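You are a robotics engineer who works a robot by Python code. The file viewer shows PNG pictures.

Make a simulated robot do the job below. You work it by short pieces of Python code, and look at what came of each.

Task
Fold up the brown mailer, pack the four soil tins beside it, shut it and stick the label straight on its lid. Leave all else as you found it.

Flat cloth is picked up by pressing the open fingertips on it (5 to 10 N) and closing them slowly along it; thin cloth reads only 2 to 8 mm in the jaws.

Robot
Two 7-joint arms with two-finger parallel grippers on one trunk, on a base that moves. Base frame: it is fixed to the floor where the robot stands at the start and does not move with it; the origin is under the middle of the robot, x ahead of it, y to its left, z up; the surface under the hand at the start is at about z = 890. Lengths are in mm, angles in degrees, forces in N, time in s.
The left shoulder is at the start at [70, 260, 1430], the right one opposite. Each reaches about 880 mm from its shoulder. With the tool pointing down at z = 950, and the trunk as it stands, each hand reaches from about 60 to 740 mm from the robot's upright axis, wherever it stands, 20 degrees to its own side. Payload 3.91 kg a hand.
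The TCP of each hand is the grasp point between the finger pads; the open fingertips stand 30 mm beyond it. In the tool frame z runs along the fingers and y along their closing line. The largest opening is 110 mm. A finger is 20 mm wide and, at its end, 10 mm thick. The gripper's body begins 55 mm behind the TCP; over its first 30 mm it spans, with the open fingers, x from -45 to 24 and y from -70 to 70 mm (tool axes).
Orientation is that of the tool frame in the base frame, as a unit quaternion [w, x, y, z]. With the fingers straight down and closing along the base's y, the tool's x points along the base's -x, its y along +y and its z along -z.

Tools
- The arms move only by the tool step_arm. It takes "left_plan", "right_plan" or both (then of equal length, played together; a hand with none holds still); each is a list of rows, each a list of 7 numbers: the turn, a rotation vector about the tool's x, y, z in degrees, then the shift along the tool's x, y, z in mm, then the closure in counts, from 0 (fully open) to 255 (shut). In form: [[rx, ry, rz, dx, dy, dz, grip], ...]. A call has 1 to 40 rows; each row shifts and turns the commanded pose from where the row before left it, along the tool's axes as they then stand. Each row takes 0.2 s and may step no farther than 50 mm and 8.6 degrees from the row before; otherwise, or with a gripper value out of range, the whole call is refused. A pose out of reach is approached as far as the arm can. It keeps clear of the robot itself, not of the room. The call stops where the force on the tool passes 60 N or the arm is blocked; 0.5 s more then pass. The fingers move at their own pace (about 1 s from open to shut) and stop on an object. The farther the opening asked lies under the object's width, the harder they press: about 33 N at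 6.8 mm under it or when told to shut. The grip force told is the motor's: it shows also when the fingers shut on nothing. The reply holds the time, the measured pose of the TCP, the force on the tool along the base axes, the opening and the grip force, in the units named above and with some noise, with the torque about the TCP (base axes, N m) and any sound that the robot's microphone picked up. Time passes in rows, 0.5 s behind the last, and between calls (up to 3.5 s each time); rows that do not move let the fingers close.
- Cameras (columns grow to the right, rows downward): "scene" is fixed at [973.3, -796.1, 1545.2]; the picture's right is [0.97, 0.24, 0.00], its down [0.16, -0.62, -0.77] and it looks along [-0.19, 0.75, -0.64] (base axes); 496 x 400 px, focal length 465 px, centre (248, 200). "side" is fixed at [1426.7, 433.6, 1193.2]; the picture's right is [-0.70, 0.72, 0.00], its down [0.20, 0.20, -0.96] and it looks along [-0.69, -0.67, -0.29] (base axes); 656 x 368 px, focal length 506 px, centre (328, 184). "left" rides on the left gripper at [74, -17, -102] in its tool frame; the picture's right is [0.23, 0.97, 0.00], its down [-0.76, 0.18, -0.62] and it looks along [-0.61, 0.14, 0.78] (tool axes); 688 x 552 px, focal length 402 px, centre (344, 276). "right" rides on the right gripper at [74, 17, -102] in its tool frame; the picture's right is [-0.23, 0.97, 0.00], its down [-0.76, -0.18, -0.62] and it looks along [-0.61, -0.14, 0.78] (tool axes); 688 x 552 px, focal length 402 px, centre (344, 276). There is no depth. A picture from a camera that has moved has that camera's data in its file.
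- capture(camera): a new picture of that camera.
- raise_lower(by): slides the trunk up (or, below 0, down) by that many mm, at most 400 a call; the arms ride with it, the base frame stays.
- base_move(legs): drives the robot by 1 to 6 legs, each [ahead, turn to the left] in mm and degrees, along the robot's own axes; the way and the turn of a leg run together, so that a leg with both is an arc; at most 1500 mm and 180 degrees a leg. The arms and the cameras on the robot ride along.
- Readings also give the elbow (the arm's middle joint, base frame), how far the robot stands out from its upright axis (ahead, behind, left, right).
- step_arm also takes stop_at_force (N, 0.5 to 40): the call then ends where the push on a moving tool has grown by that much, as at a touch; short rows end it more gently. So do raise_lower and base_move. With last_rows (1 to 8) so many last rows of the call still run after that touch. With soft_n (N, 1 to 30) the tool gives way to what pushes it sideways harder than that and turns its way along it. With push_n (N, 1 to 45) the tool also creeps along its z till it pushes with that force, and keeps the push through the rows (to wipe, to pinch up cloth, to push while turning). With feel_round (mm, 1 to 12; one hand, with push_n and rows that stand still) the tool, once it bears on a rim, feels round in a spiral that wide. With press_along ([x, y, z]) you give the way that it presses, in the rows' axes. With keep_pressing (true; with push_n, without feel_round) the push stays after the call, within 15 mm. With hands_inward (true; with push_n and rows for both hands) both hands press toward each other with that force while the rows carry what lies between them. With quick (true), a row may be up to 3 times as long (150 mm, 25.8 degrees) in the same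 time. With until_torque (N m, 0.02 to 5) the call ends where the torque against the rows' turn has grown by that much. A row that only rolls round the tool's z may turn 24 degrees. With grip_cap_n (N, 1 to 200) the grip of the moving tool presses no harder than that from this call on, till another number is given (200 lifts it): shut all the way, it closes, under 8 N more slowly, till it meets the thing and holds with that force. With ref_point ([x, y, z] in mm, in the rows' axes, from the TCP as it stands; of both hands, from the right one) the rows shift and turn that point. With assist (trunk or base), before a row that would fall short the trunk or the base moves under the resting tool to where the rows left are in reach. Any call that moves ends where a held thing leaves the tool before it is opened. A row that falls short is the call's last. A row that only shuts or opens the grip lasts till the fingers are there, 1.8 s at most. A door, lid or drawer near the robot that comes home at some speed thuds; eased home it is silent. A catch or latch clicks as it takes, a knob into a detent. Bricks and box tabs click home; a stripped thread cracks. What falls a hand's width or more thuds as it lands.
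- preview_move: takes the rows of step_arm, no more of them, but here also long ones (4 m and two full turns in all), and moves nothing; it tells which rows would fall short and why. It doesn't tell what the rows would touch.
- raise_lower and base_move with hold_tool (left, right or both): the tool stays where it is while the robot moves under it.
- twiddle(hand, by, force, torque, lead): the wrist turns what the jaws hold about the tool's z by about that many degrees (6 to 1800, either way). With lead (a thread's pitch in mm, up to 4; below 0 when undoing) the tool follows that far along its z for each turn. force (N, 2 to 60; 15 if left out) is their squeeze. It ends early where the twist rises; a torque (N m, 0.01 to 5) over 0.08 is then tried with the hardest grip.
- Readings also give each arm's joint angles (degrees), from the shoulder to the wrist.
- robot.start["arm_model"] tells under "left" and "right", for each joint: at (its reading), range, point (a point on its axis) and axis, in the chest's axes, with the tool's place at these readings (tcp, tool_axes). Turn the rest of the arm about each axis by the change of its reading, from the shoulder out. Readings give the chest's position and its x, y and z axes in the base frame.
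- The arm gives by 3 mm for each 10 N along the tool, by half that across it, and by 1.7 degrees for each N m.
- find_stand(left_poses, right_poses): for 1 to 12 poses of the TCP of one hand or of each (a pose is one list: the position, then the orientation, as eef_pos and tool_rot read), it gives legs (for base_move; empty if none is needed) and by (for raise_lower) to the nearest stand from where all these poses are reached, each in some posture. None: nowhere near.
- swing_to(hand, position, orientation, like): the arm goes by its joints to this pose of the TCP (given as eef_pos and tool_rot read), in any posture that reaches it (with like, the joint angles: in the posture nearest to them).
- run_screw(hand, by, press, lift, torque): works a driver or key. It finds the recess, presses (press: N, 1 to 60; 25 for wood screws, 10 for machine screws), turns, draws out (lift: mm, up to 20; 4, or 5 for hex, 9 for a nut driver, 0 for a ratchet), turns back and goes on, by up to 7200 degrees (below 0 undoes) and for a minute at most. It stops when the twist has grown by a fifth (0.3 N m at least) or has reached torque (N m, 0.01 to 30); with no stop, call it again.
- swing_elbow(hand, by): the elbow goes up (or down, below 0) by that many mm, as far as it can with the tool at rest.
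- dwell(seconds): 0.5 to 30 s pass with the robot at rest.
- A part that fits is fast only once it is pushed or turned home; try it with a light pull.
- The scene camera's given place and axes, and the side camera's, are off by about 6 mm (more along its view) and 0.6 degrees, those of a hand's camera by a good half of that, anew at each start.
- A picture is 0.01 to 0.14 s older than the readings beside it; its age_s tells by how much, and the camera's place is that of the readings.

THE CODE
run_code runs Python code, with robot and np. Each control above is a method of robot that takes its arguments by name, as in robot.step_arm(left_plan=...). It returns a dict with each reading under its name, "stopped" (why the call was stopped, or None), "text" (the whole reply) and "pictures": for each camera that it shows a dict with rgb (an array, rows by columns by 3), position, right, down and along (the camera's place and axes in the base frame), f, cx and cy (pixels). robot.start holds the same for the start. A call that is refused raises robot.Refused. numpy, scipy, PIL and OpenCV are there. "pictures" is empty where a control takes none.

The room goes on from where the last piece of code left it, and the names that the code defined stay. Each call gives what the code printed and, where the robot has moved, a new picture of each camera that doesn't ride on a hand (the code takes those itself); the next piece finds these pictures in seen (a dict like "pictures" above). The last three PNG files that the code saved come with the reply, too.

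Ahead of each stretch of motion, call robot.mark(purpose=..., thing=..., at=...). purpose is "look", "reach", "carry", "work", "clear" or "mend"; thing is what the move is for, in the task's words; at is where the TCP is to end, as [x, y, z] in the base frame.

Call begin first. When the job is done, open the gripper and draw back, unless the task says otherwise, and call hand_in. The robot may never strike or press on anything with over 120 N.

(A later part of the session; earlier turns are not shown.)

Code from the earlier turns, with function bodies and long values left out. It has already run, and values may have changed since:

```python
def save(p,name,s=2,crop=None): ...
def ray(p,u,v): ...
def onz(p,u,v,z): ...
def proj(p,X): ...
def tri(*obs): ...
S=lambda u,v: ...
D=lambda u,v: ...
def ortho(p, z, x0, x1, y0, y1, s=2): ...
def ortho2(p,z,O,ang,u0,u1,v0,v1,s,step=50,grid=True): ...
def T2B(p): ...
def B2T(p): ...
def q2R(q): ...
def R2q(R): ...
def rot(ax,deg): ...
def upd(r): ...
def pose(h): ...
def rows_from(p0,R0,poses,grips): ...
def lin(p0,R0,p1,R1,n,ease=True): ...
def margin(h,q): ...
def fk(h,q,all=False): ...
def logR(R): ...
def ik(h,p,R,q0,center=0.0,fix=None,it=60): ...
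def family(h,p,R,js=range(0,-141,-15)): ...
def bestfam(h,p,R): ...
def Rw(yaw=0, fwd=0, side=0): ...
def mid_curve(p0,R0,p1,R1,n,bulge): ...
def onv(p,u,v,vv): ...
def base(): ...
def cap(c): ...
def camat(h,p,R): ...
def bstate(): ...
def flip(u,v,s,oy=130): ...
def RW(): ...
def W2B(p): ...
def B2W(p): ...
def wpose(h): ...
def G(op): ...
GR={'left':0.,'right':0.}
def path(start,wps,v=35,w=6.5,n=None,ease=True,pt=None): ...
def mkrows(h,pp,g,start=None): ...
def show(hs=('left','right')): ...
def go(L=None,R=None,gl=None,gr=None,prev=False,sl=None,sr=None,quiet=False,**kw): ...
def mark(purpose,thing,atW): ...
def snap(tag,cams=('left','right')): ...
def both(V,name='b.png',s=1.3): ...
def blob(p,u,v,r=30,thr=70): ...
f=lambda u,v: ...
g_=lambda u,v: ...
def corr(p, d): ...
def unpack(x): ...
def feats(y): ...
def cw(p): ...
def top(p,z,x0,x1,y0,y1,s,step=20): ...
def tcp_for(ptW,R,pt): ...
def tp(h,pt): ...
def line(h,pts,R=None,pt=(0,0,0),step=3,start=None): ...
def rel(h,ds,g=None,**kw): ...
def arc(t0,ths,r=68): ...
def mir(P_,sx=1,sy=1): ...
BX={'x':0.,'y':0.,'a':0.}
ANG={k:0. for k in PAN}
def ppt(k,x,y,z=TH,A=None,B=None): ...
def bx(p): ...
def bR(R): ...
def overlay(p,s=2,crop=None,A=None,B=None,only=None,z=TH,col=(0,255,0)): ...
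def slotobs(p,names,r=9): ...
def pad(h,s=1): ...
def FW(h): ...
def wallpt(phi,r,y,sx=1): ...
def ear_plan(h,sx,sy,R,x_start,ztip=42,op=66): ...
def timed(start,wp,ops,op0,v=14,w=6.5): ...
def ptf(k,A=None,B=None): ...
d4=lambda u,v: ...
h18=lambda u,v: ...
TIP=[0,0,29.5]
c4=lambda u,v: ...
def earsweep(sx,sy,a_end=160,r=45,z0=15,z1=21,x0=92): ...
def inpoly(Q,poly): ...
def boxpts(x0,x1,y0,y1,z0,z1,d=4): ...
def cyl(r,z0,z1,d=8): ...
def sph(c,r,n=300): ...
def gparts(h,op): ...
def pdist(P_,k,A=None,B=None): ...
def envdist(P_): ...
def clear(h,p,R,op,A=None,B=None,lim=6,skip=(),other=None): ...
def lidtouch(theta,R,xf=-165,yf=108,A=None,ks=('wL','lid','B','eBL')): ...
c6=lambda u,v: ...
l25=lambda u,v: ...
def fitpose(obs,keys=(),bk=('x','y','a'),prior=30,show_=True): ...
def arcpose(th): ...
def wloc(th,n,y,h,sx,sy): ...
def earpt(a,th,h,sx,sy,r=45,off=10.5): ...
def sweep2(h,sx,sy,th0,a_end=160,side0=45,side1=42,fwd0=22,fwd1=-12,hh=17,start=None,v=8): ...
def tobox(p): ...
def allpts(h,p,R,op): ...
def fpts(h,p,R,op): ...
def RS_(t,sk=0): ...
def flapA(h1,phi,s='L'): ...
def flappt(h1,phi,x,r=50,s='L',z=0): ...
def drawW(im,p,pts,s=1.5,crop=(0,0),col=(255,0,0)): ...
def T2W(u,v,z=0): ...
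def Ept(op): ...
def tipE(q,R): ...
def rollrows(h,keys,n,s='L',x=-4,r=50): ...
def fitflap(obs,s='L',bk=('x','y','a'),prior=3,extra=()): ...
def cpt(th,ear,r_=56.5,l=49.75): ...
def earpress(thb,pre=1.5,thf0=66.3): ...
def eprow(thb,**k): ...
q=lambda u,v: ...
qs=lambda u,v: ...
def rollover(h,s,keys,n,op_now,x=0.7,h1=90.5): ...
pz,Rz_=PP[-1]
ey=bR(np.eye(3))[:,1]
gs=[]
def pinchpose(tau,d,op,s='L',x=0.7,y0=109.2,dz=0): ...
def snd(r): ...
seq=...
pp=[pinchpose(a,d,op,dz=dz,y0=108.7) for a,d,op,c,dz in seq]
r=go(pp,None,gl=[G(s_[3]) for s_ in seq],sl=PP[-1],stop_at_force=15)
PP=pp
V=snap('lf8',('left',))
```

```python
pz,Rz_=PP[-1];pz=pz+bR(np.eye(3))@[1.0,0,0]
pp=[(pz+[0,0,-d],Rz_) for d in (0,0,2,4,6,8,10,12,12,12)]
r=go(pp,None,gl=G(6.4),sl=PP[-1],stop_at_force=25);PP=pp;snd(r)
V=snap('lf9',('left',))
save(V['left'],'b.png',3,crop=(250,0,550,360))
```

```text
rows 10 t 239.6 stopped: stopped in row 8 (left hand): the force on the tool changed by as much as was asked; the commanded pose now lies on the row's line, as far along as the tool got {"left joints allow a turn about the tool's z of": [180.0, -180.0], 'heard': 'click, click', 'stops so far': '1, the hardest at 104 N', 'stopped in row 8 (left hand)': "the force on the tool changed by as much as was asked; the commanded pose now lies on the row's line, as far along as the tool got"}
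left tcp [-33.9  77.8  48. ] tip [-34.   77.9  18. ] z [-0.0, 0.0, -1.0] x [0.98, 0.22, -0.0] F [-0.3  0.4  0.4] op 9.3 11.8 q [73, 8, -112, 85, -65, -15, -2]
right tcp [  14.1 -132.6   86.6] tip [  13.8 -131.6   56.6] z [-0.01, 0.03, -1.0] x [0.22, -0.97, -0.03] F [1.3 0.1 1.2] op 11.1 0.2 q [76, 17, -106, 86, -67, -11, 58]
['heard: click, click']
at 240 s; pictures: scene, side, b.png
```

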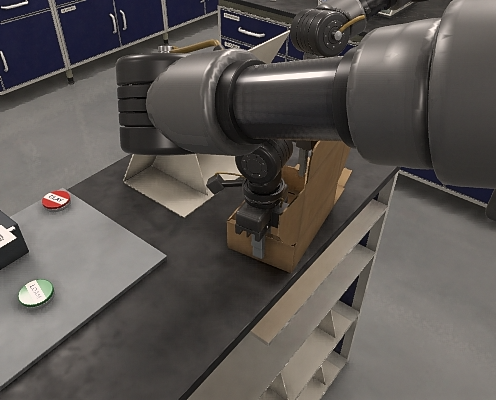

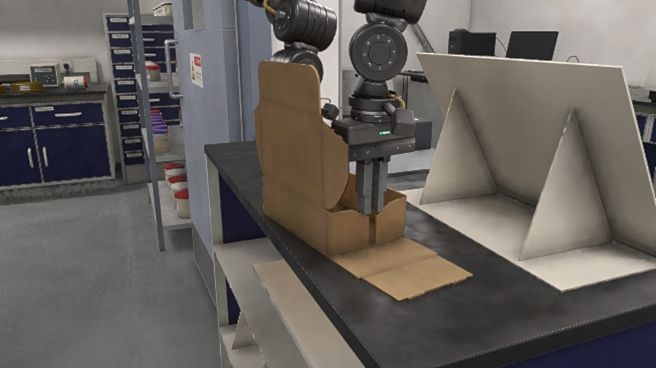

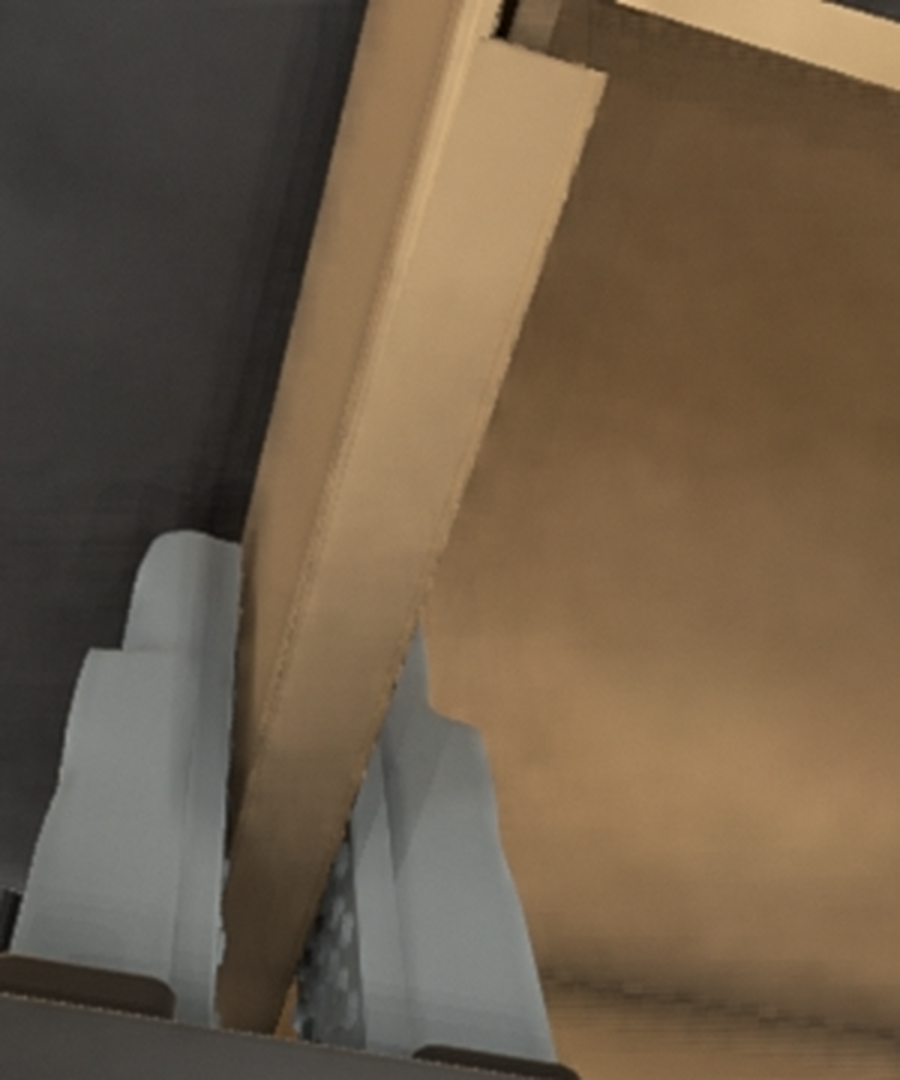

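```python
PS=-1
def RSR(t,sk=0): return bR(rot([0,0,1],sk)@Rw(180,0,t))
def EptR(op): return np.array([0,-(op/2+8.5),29.0])
ANG.update(oL=90,sL=90,iL=90,eFL=90,eBL=90,B=85,F=85,eFR=80.5,eBR=84,wR=1)
pL,RLq=wpose('left');tL=pL+RLq@TIP
a_now=np.degrees(np.arctan2(RLq[1,0],RLq[0,0]));print(a_now)
c=tL[:2]-rot([0,0,1],a_now)[:2,:2]@[1.0,104.5];BX.update(x=c[0],y=c[1],a=a_now,z=0);B_a=dict(BX);print(BX)
B_b=dict(BX,x=-5.,y=-10.,a=0.,z=42.)
def Bmix(B0,B1,f_,fz=None): return {k:B0[k]+(B1[k]-B0[k])*(f_ if k!='z' or fz is None else fz) for k in B0}
Rb,tb=ptf('bot',B=B_a);gripL=(Rb.T@(pL-tb),Rb.T@RLq)
def leftfor(B): Rb,tb=ptf('bot',B=B);return Rb@gripL[0]+tb,Rb@gripL[1]
p0,R0=wpose('right')
wps=[(p0+R0@TIP+[0,-5,24],R0),(np.array([14,-185,106.]),Rw(122,0,16)),(np.array([6,-255,92.]),Rw(158,0,38)),(np.array([-3,-288,52.]),Rw(178,0,53)),(np.array([-5,-278,19.]),Rw(180,0,55))]
ppR=path((p0,R0),wps,v=24,w=7.3,pt=TIP);n=len(ppR)
sm=lambda x:(lambda u:3*u*u-2*u**3)(np.clip(x,0,1))
Bs=[Bmix(B_a,B_b,sm((i-4)/9.),sm((i-3)/8.)) for i in range(1,n+1)]
ppL=[leftfor(B) for B in Bs]
for (p,R),B,l in zip(ppR,Bs,ppL): print((p+R@TIP).round(0),round(B['z']),round(B['a']),clear('right',p,R,5,B=B,lim=10,other=('left',*l,9)))
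r=robot.preview_move(left_plan=mkrows('left',ppL,255),right_plan=mkrows('right',ppR,255));print(r['text'])
```

```text
12.76544225620948
{'x': np.float64(-11.873775154592266), 'y': np.float64(-24.287756082706238), 'a': np.float64(12.76544225620948), 'z': 0, 'p': 0, 'r': 0}
[  14. -134.   72.] 0 13 []
[  14. -138.   83.] 0 13 []
[  14. -147.   92.] 0 13 [('body', 'wR', 8.1)]
[  14. -159.   99.] 2 13 [('body', 'wR', 2.8)]
[  14. -175.  105.] 7 12 [('body', 'wR', 9.9)]
[  14. -188.  106.] 13 11 []
[  13. -201.  105.] 21 9 []
[  12. -213.  104.] 29 7 []
[  11. -225.  101.] 35 5 []
[   9. -237.   98.] 40 3 []
[   7. -248.   95.] 42 2 []
[   5. -259.   90.] 42 0 []
[   3. -270.   82.] 42 0 []
[   0. -281.   72.] 42 0 []
[  -2. -287.   60.] 42 0 []
[  -3. -288.   48.] 42 0 []
[  -4. -284.   33.] 42 0 []
[  -5. -278.   19.] 42 0 []
every row is in reach
at 240 s; pictures: scene, side
```

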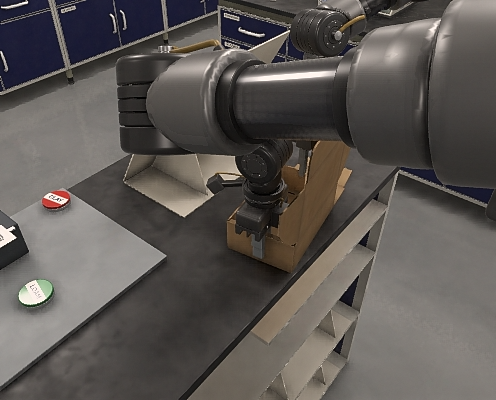

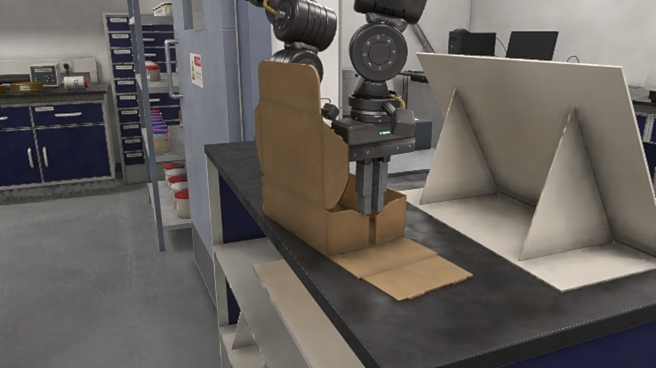

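```python
wps=[(p0+R0@TIP+[4,-5,24],R0),(np.array([24,-188,104.]),Rw(116,0,16)),(np.array([12,-257,92.]),Rw(154,0,38)),(np.array([-2,-289,52.]),Rw(177,0,53)),(np.array([-5,-279,19.]),Rw(180,0,55))]
ppR=path((p0,R0),wps,v=24,w=7.3,pt=TIP);n=len(ppR)
Bs=[Bmix(B_a,B_b,sm((i-4)/9.),sm((i-3)/8.)) for i in range(1,n+1)];ppL=[leftfor(B) for B in Bs]
cl=[c for (p,R),B,l in zip(ppR,Bs,ppL) for c in clear('right',p,R,5,B=B,lim=8,other=('left',*l,9))];print(cl)
if not [c for c in cl if c[-1]<5]:
    mark('reach','right side flap of the mailer',ppR[-1][0])
    r=go(ppL,ppR,gl=255,gr=[GR['right']]*3+[255]);snd(r);PP=ppL;PR=ppR
    BX.update(B_b)
    V=snap('rf0',('right','left','side','scene'))
    save(overlay(V['right'],s=1.5,z=0),'a.png',1)
    save(overlay(V['side'],s=3,crop=(180,20,520,320)),'b.png',1)
```

```text
[]
rows 18 t 244.5 stopped: None {"left joints allow a turn about the tool's z of": [170.0, -190.0], "right joints allow a turn about the tool's z of": [270.0, -140.0], 'stops so far': '1, the hardest at 104 N'}
left tcp [-5.8 94.5 90. ] tip [-5.9 94.5 60. ] z [-0.0, -0.0, -1.0] x [1.0, 0.01, -0.0] F [-0.  -0.1 -1.1] op 8.7 33.0 q [79, 11, -111, 88, -66, -10, -14]
right tcp [  -5.2 -303.9   34.9] tip [  -5.1 -279.4   17.7] z [0.0, 0.82, -0.57] x [1.0, -0.0, 0.0] F [-0.4 -0.2 -0.3] op 0.2 24.5 q [57, 50, -108, 71, -16, 42, -57]
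[]
at 245 s; pictures: scene, side, a.png, b.png
```

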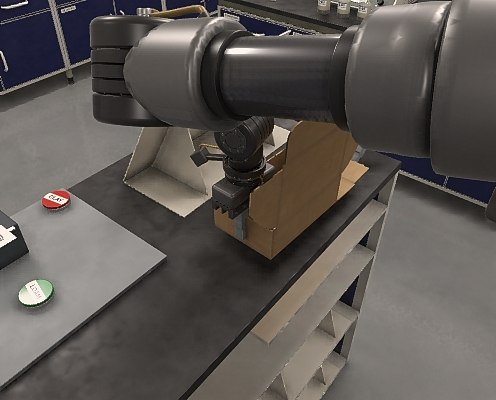

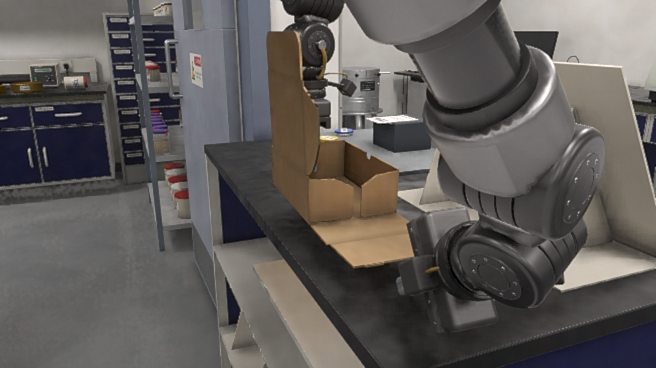

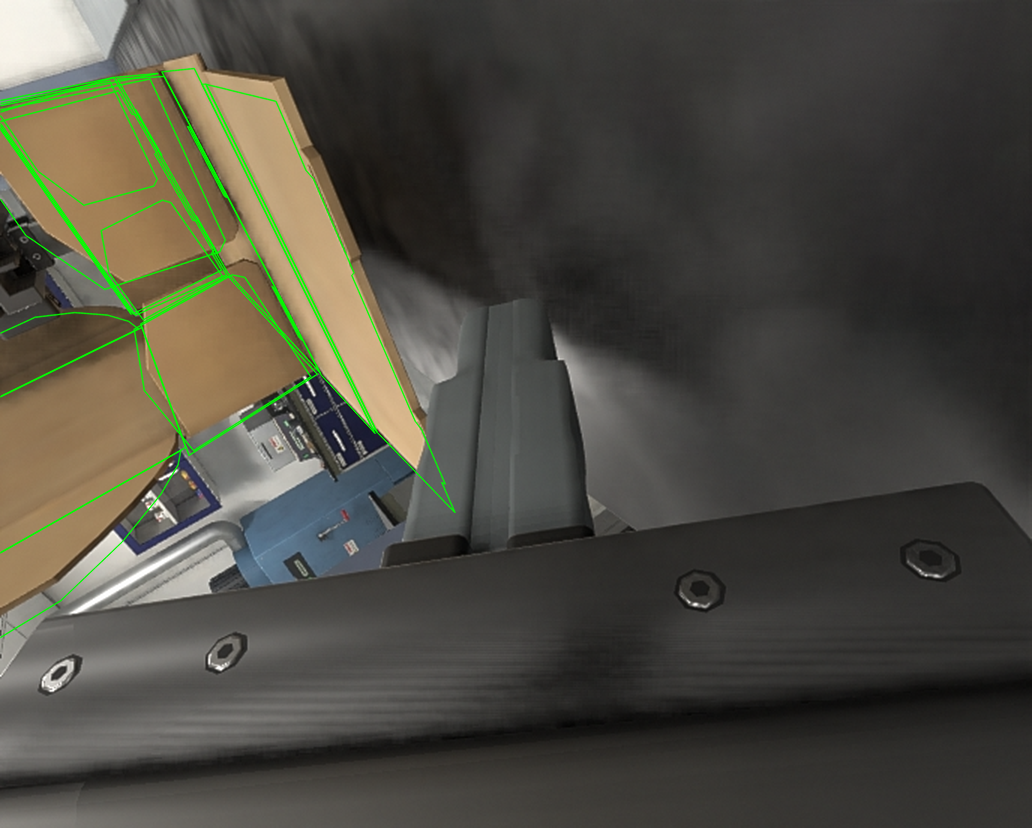

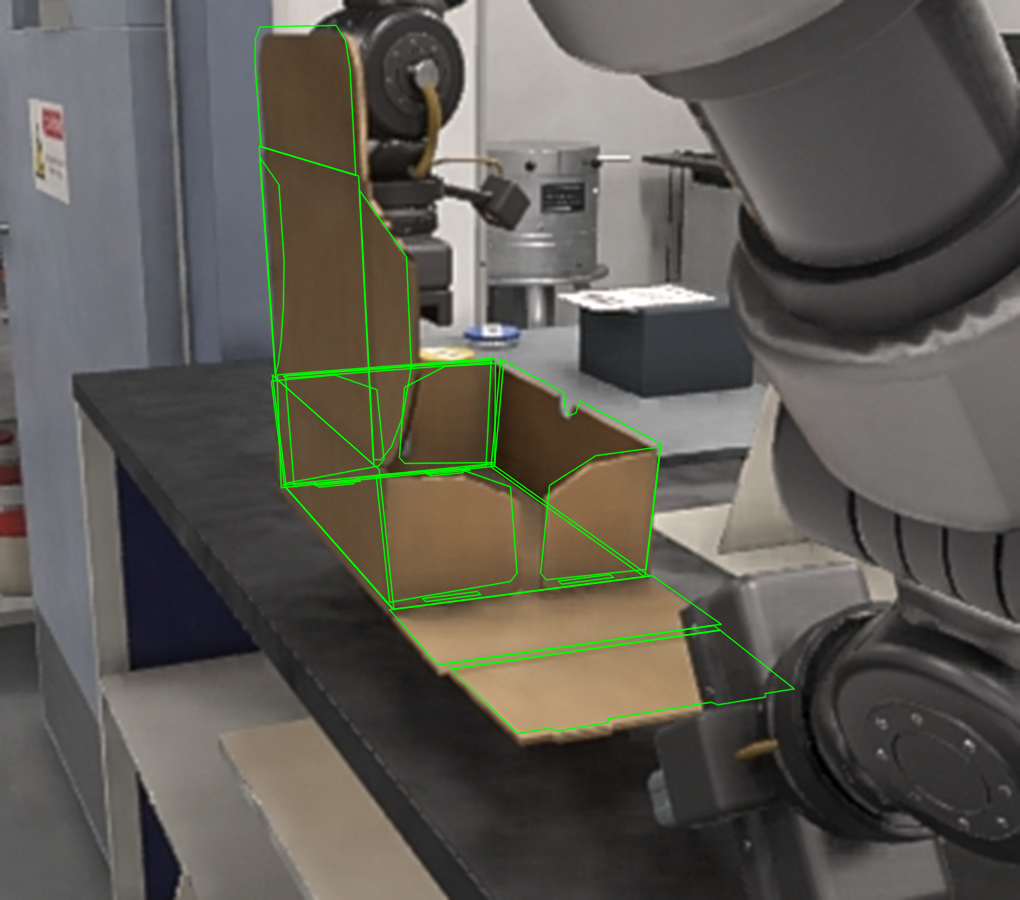

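```python
pr=V['right'];q=lambda u,v:np.array([u,v])/1.5
obs=[(pr,'iR',(60.5,-247.5,0),q(287,79)),(pr,'oR',(67.5,-175.5,0),q(200,55)),(pr,'iR',(45.5,-250.5,0),q(318,148)),(pr,'iR',(24,-250.5,0),q(361,255)),(pr,'iR',(-24,-250.5,0),q(428,412)),(pr,'oR',(-67.5,-175.5,2.7),q(370,430)),(pr,'oR',(-67.5,-107.5,2.7),q(312,372)),(pr,'eBR',(-131.5,-104.5,0),q(187,449))]
ANG.update(oR=0,sR=0,iR=0)
fitpose(obs,keys=('oR',),bk=('x','y','a','z'),prior=3)
save(overlay(pr,s=2.5,crop=(0,0,400,400),z=0,only=['oR','sR','iR','eFR','eBR','wR']),'a.png',1)
print(ppt('iR',0,-247.5,0),ppt('bot',0,-107.5,0))
```

```text
pose {'x': -3.4, 'y': -9.6, 'a': 0.4, 'z': 42.9, 'oR': -1.9}
res [0.7 2.6 2.1 0.9 0.3 0.4 1.2 1.1]
[  -1.8 -257.    38.2] [  -2.7 -117.1   42.9]
at 245 s; pictures: a.png
```

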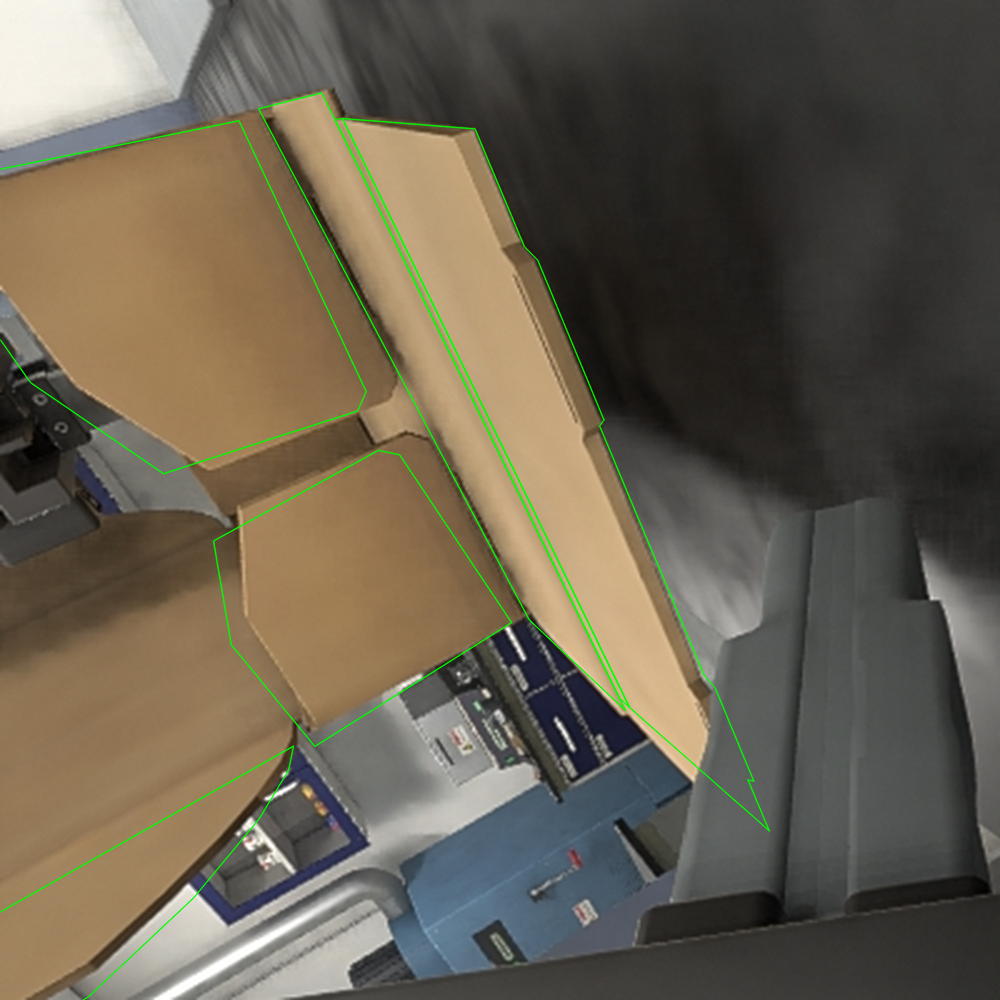

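```python
save(V['side'],'a.png',7,crop=(262,22,412,230))
save(V['right'],'b.png',4,crop=(0,180,220,420))
```

```text
at 245 s; pictures: a.png, b.png
```

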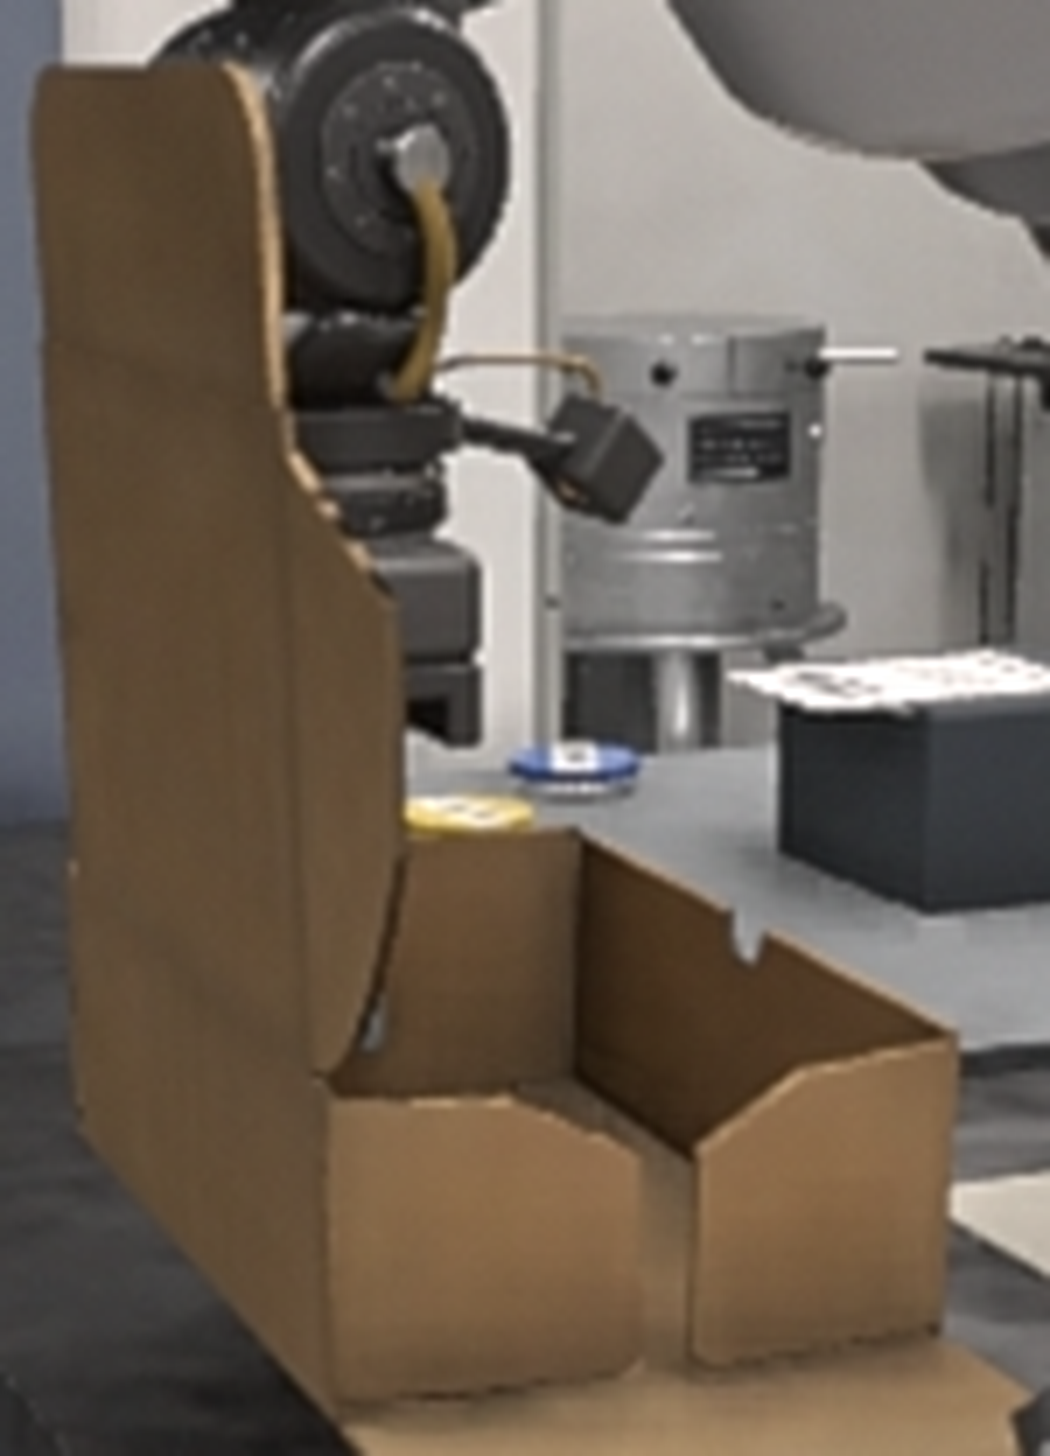

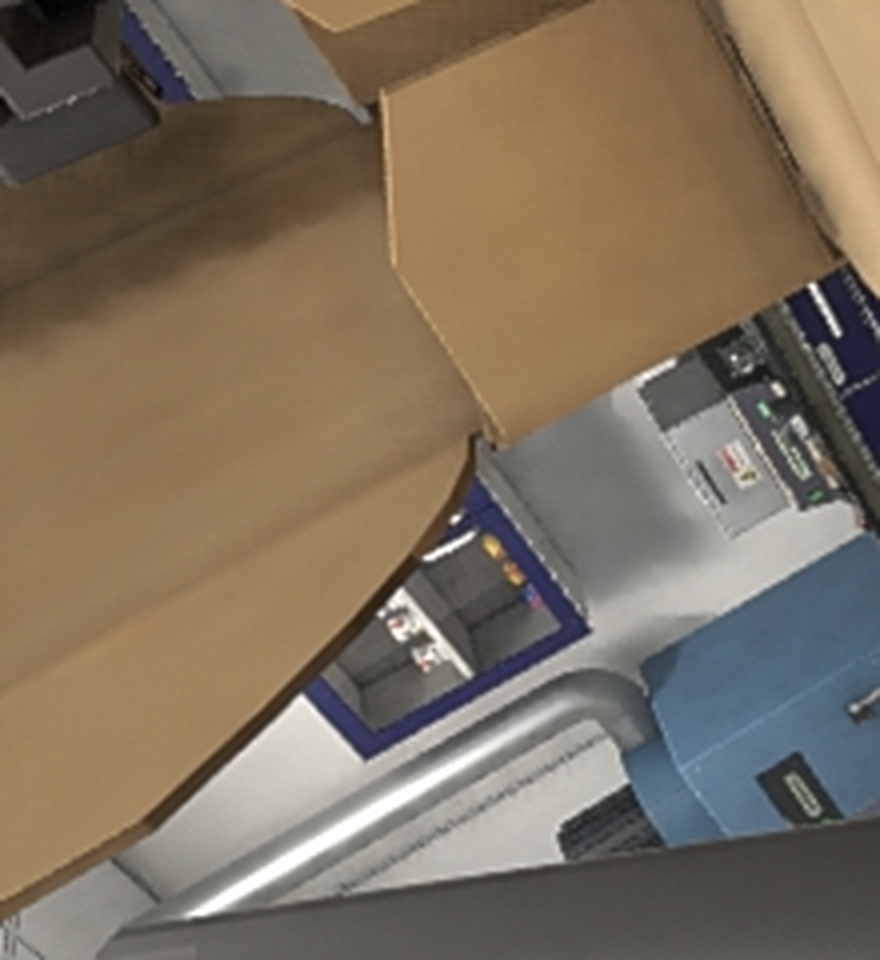

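```python
ps=V['side'];qs=lambda u,v:np.array([u/7+262,v/7+22]);qr=lambda u,v:np.array([u/4,v/4+180])
obs2=[(ps,'F',(133.5,-105,0),qs(957,1032)),(ps,'F',(66,-105,0),qs(942,1335)),(ps,'B',(-134.5,-105,0),qs(326,1080)),(ps,'B',(-66,-105,0),qs(335,1412)),(ps,'B',(-66,105,0),qs(78,1125)),(ps,'B',(-134.5,105,0),qs(70,865)),
(ps,'eFR',(116,-166.5,0),qs(699,1150)),(ps,'eBR',(-116,-166.5,0),qs(638,1156)),(ps,'wR',(-237,-156,0),qs(392,608)),(ps,'wR',(-192,-156,0),qs(398,855)),(ps,'lid',(-264,-96.5,0),qs(272,405)),(ps,'lid',(-264,96.5,0),qs(42,345)),(ps,'tuck',(-308,-92,0),qs(258,155)),
(pr,'eBR',(-116,-166.5,0),qr(386,93)),(pr,'eBR',(-129,-142,0),qr(397,263)),(pr,'eBR',(-131.5,-104.5,0),qr(502,445)),(pr,'wR',(-192,-156,2.7),qr(140,820)),(pr,'eFR',(116,-166.5,0),qr(336,30))]
ANG.update(B=88,F=88,lid=1,wR=3)
fitpose(obs+obs2,keys=('oR','B','F','lid','wR','eFR','eBR','tuck'),bk=('x','y','a','z'),prior=3)
save(overlay(ps,s=7,crop=(262,22,412,230),z=0,only=['F','B','lid','tuck','wR','eFR','eBR']),'a.png',1)
Rb,tb=ptf('bot')
for xy in [(-150,-124),(-168,-142),(-192,-156)]: print((Rb.T@(ppt('wR',*xy,2.7)-tb)).round(1))
```

```text
pose {'x': -4.4, 'y': -7.6, 'a': 0.5, 'z': 39.5, 'oR': -0.6, 'B': 89.8, 'F': 89.1, 'lid': -2.0, 'wR': -0.3, 'eFR': 80.9, 'eBR': 84.0, 'tuck': 0.0}
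res [0.6 0.6 2.4 0.8 0.3 1.7 3.2 7.5 0.5 0.3 1.1 0.7 1.2 0.3 0.2 0.6 1.5 0.5 0.9 1.7 0.7 0.9 1.2 1.1 1.4 1.7]
[ -65.7 -124.    85.4]
[ -66.5 -142.   103.4]
[ -67.5 -156.   127.3]
at 245 s; pictures: a.png
```

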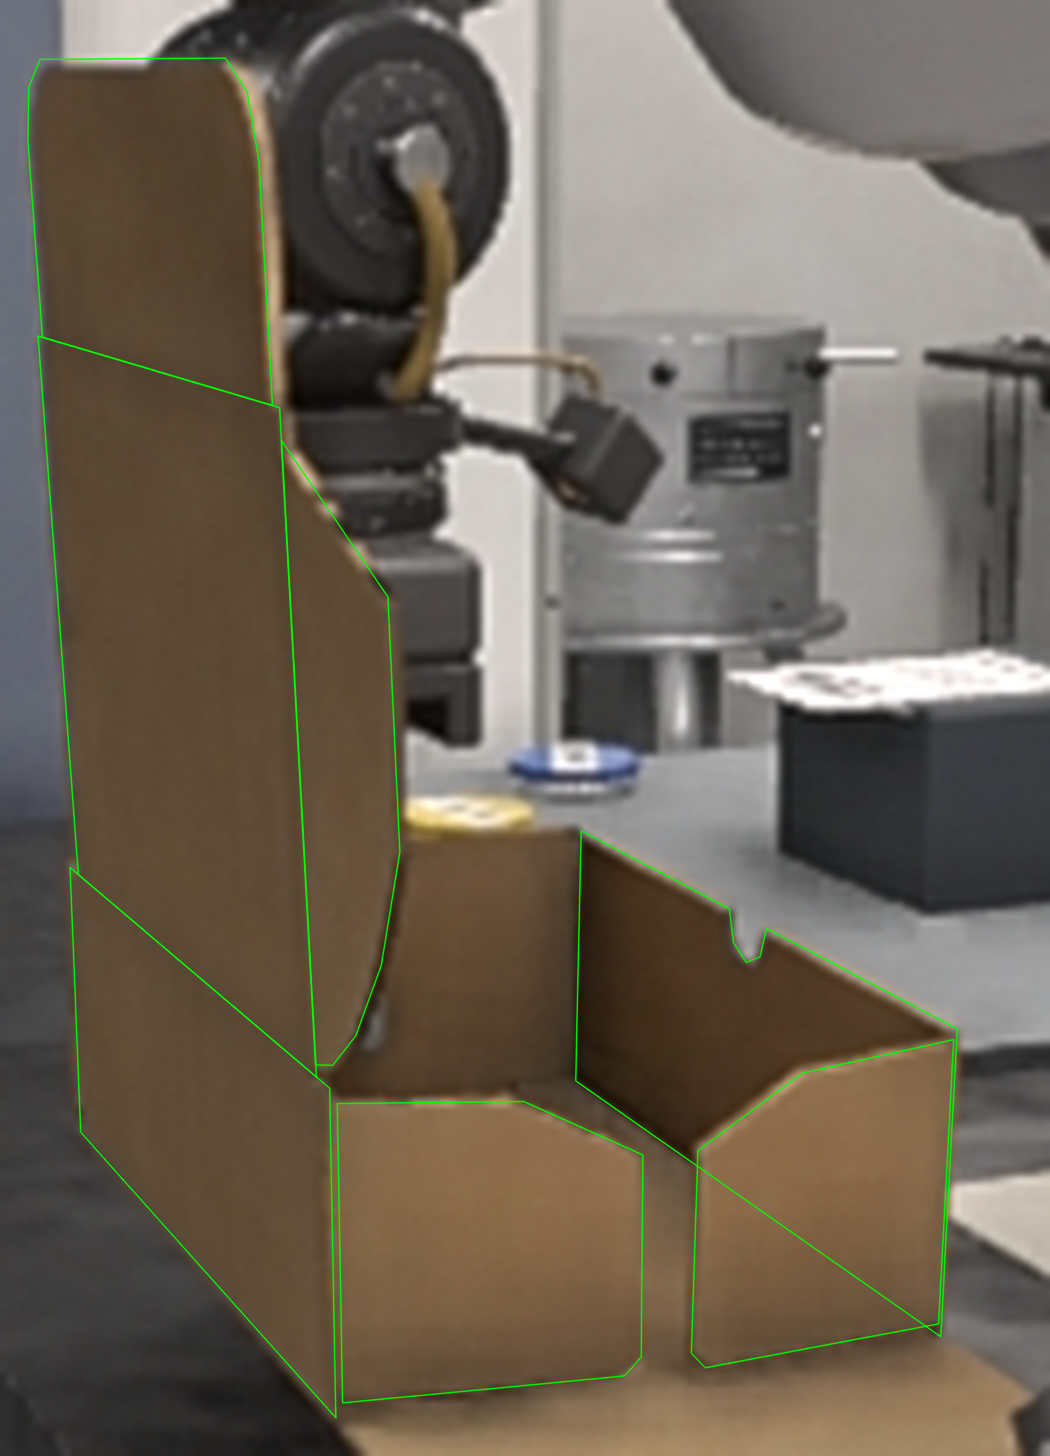

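```python
BX.update(x=-3.9,y=-8.6,a=0.5,z=0);ANG.update(oR=0,tuck=0)
E0R=EptR(0);p0,R0=wpose('right')
R55=RSR(55)
e0=p0+R0@E0R
pts=[bx([0,-252,22.5]),bx([0,-240,22]),bx([0,-231.5,22])]
pts+=[bx([0,-231,23]),bx([0,-230.5,26]),bx([0,-229.5,31])]+[flappt(h1,ph,0,50,'R') for h1,ph in ((12,15),(17,17),(22,17),(27,17),(32,17),(36,17))]
ppR=[(q_-R55@E0R,R55) for q_ in pts]
zs=[0,0,0,-8,-19,-30,-38,-42,-43,-43,-43,-43]
ppL=[(PP[-1][0]+[0,0,z],PP[-1][1]) for z in zs]
print(tobox(e0).round(0),[tobox(q_).round(0).tolist() for q_ in pts])
mark('work','right side wall of the mailer',ppR[-1][0])
r=go(ppL,ppR,gl=255,gr=255,sl=PP[-1],stop_at_force=8);snd(r);PP=ppL;PR=ppR
V=snap('rf1',('right','left','side'))
save(overlay(V['right'],s=1.5,z=0,A=flapA(36,17,'R'),only=['oR','sR','iR','eFR','eBR','wR']),'a.png',1)
save(overlay(V['left'],s=1.5,A=flapA(36,17,'R'),only=['bot','oR','sR','iR','eFR','eBR','slotFR','slotBR']),'b.png',1)
```

```text
[  -4. -267.   25.] [[-0.0, -252.0, 22.0], [0.0, -240.0, 22.0], [0.0, -231.0, 22.0], [0.0, -231.0, 23.0], [0.0, -230.0, 26.0], [0.0, -229.0, 31.0], [0.0, -225.0, 39.0], [0.0, -220.0, 51.0], [-0.0, -215.0, 60.0], [-0.0, -210.0, 69.0], [0.0, -204.0, 78.0], [0.0, -198.0, 85.0]]
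rows 12 t 250.2 stopped: None {"left joints allow a turn about the tool's z of": [170.0, -200.0], "right joints allow a turn about the tool's z of": [250.0, -140.0], 'stops so far': '1, the hardest at 104 N'}
left tcp [-6.3 95.  47.8] tip [-6.3 94.9 17.8] z [-0.0, -0.0, -1.0] x [1.0, 0.01, -0.0] F [-0.3  0.1  4.8] op 8.7 32.8 q [74, 9, -113, 81, -62, -11, -19]
right tcp [   0.2 -235.1   94.8] tip [   0.1 -210.6   77.5] z [-0.0, 0.82, -0.58] x [1.0, 0.01, 0.01] F [-0.6 -0.5 -2.2] op 0.2 24.4 q [63, 50, -106, 86, -19, 30, -50]
[]
at 250 s; pictures: scene, side, a.png, b.png
```

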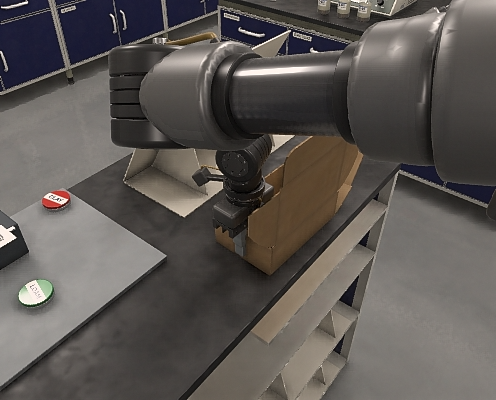

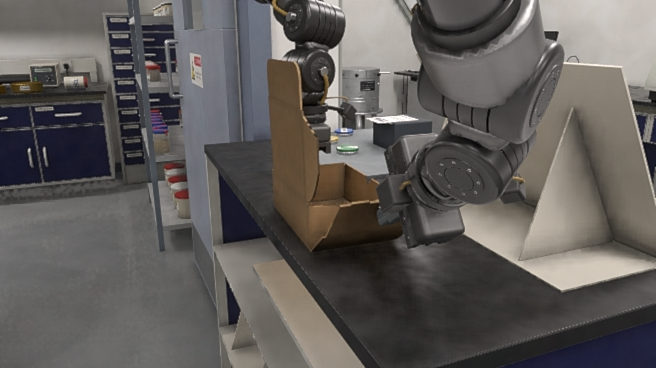

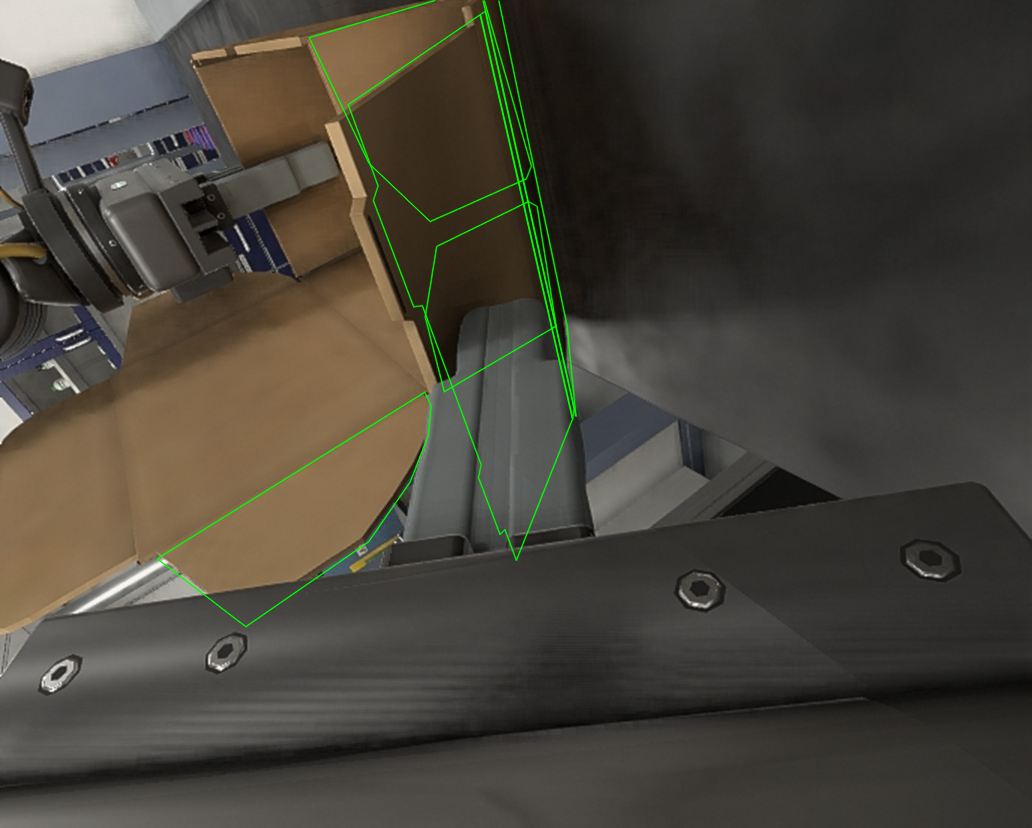

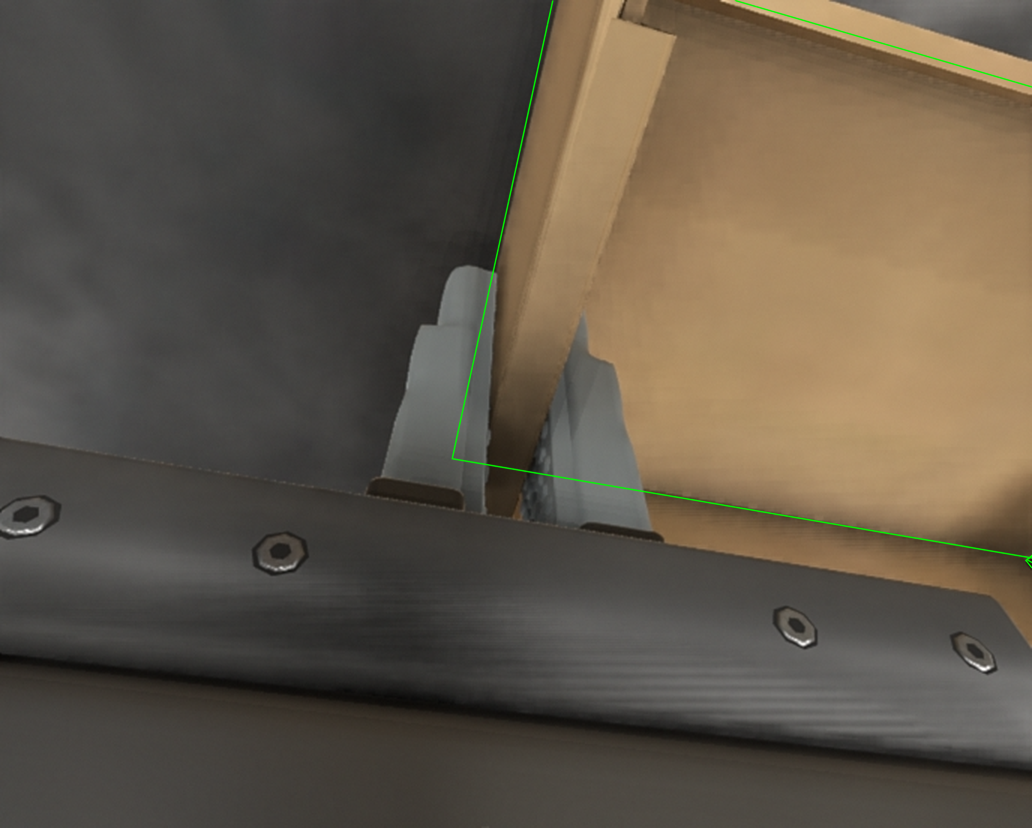

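```python
pr=V['right'];ANG.update(flapA(35,20,'R'))
save(pr,'a.png',4,crop=(200,0,420,280));save(V['side'],'b.png',8,crop=(295,160,415,260))
obs=[(pr,'iR',(60.5,-247.5,0),q(338,121)),(pr,'iR',(45.5,-250.5,0),q(366,199)),(pr,'iR',(24,-250.5,0),q(403,320)),(pr,'oR',(67.5,-175.5,0),q(476,22)),(pr,'F',(133.5,-105,0),q(303,37))]
fitflap(obs,'R',bk=('x','y','z'),prior=1.5)
Rk,t=ptf('iR');print(Rk.T@(tp('right',E0R)-t))
```

```text
{'x': -5.5, 'y': -9.0, 'z': -0.1, 'h1': 37.9, 'phi': 15.4} [0.5 2.6 0.9 6.1 1.4]
[   3.8 -231.    -1.8]
at 250 s; pictures: a.png, b.png
```

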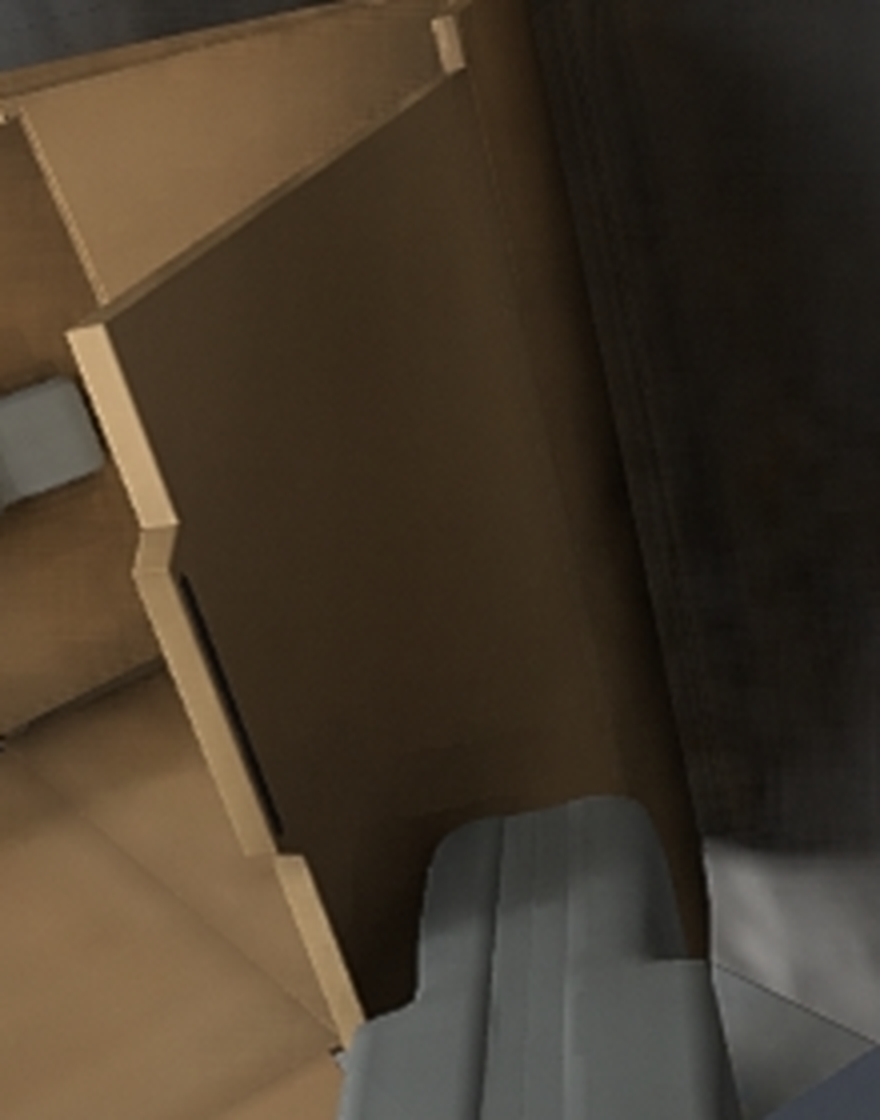

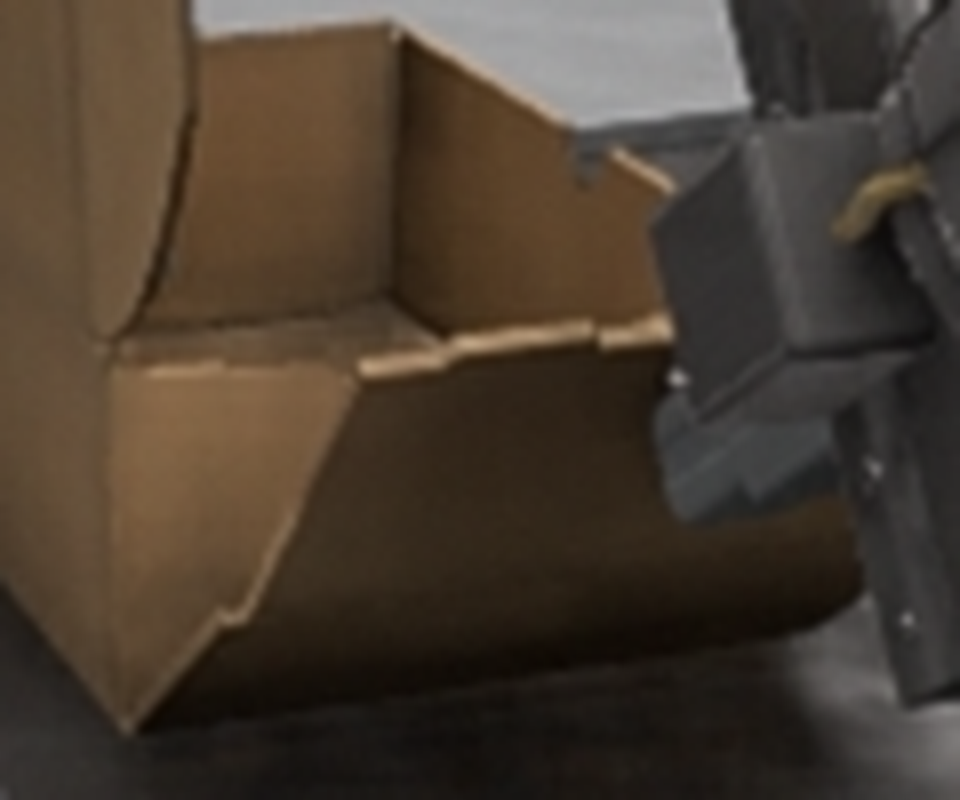

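```python
BX.update(x=-4.5,y=-8.8,z=0)
keys=np.array([(36,17,55,0),(50,17,55,0),(64,17,54,0),(78,17,52,0),(90,18,48,0),(91,30,41,12),(91,42,32,26),(91,54,22,40),(91,68,11,53)],float)
us=np.r_[np.linspace(0,4,13)[1:],np.linspace(4,8,11)[1:]];pp=[];ops=[]
for u in us:
    h1,ph,t,op=[np.interp(u,np.arange(len(keys)),keys[:,j]) for j in range(4)]
    R=RSR(t);pp.append((flappt(h1,ph,0,49,'R')-R@EptR(op),R));ops.append(op)
    c=clear('right',*pp[-1],op,flapA(h1,ph,'R'),skip=('iR',),other=('left',*wpose('left'),9))
    if c: print(h1,ph,c)
r=robot.preview_move(right_plan=mkrows('right',pp,255,PR[-1]));print(r['text'])
if 'every row' in r['text']:
    mark('work','right side wall of the mailer',pp[-1][0])
    r=go(None,pp,gr=[G(o) for o in ops],sr=PR[-1],stop_at_force=8);snd(r);PR=pp
    V=snap('rf2',('right','side'));ANG.update(flapA(91,68,'R'))
    save(overlay(V['right'],s=1.5,z=0,only=['oR','sR','iR','F','bot']),'a.png',1)
    save(overlay(V['side'],s=6,crop=(262,120,432,270),z=0,only=['oR','sR','iR','F','B']),'b.png',1)
```

```text
every row is in reach
rows 22 t 257.2 stopped: None {"right joints allow a turn about the tool's z of": [190.0, -170.0], 'stops so far': '1, the hardest at 104 N'}
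left tcp [-6.2 95.8 47.9] tip [-6.3 95.9 17.9] z [-0.0, 0.01, -1.0] x [1.0, 0.0, -0.0] F [-1.8 -1.1  6.6] op 8.7 33.4 q [74, 9, -114, 81, -62, -11, -19]
right tcp [  -2.6 -105.3  119.9] tip [ -2.7 -99.4  90.5] z [-0.0, 0.2, -0.98] x [1.0, 0.01, -0.0] F [-0.   0.4  3. ] op 53.0 1.0 q [81, 20, -111, 97, -56, -8, -15]
[]
at 258 s; pictures: scene, side, a.png, b.png
```

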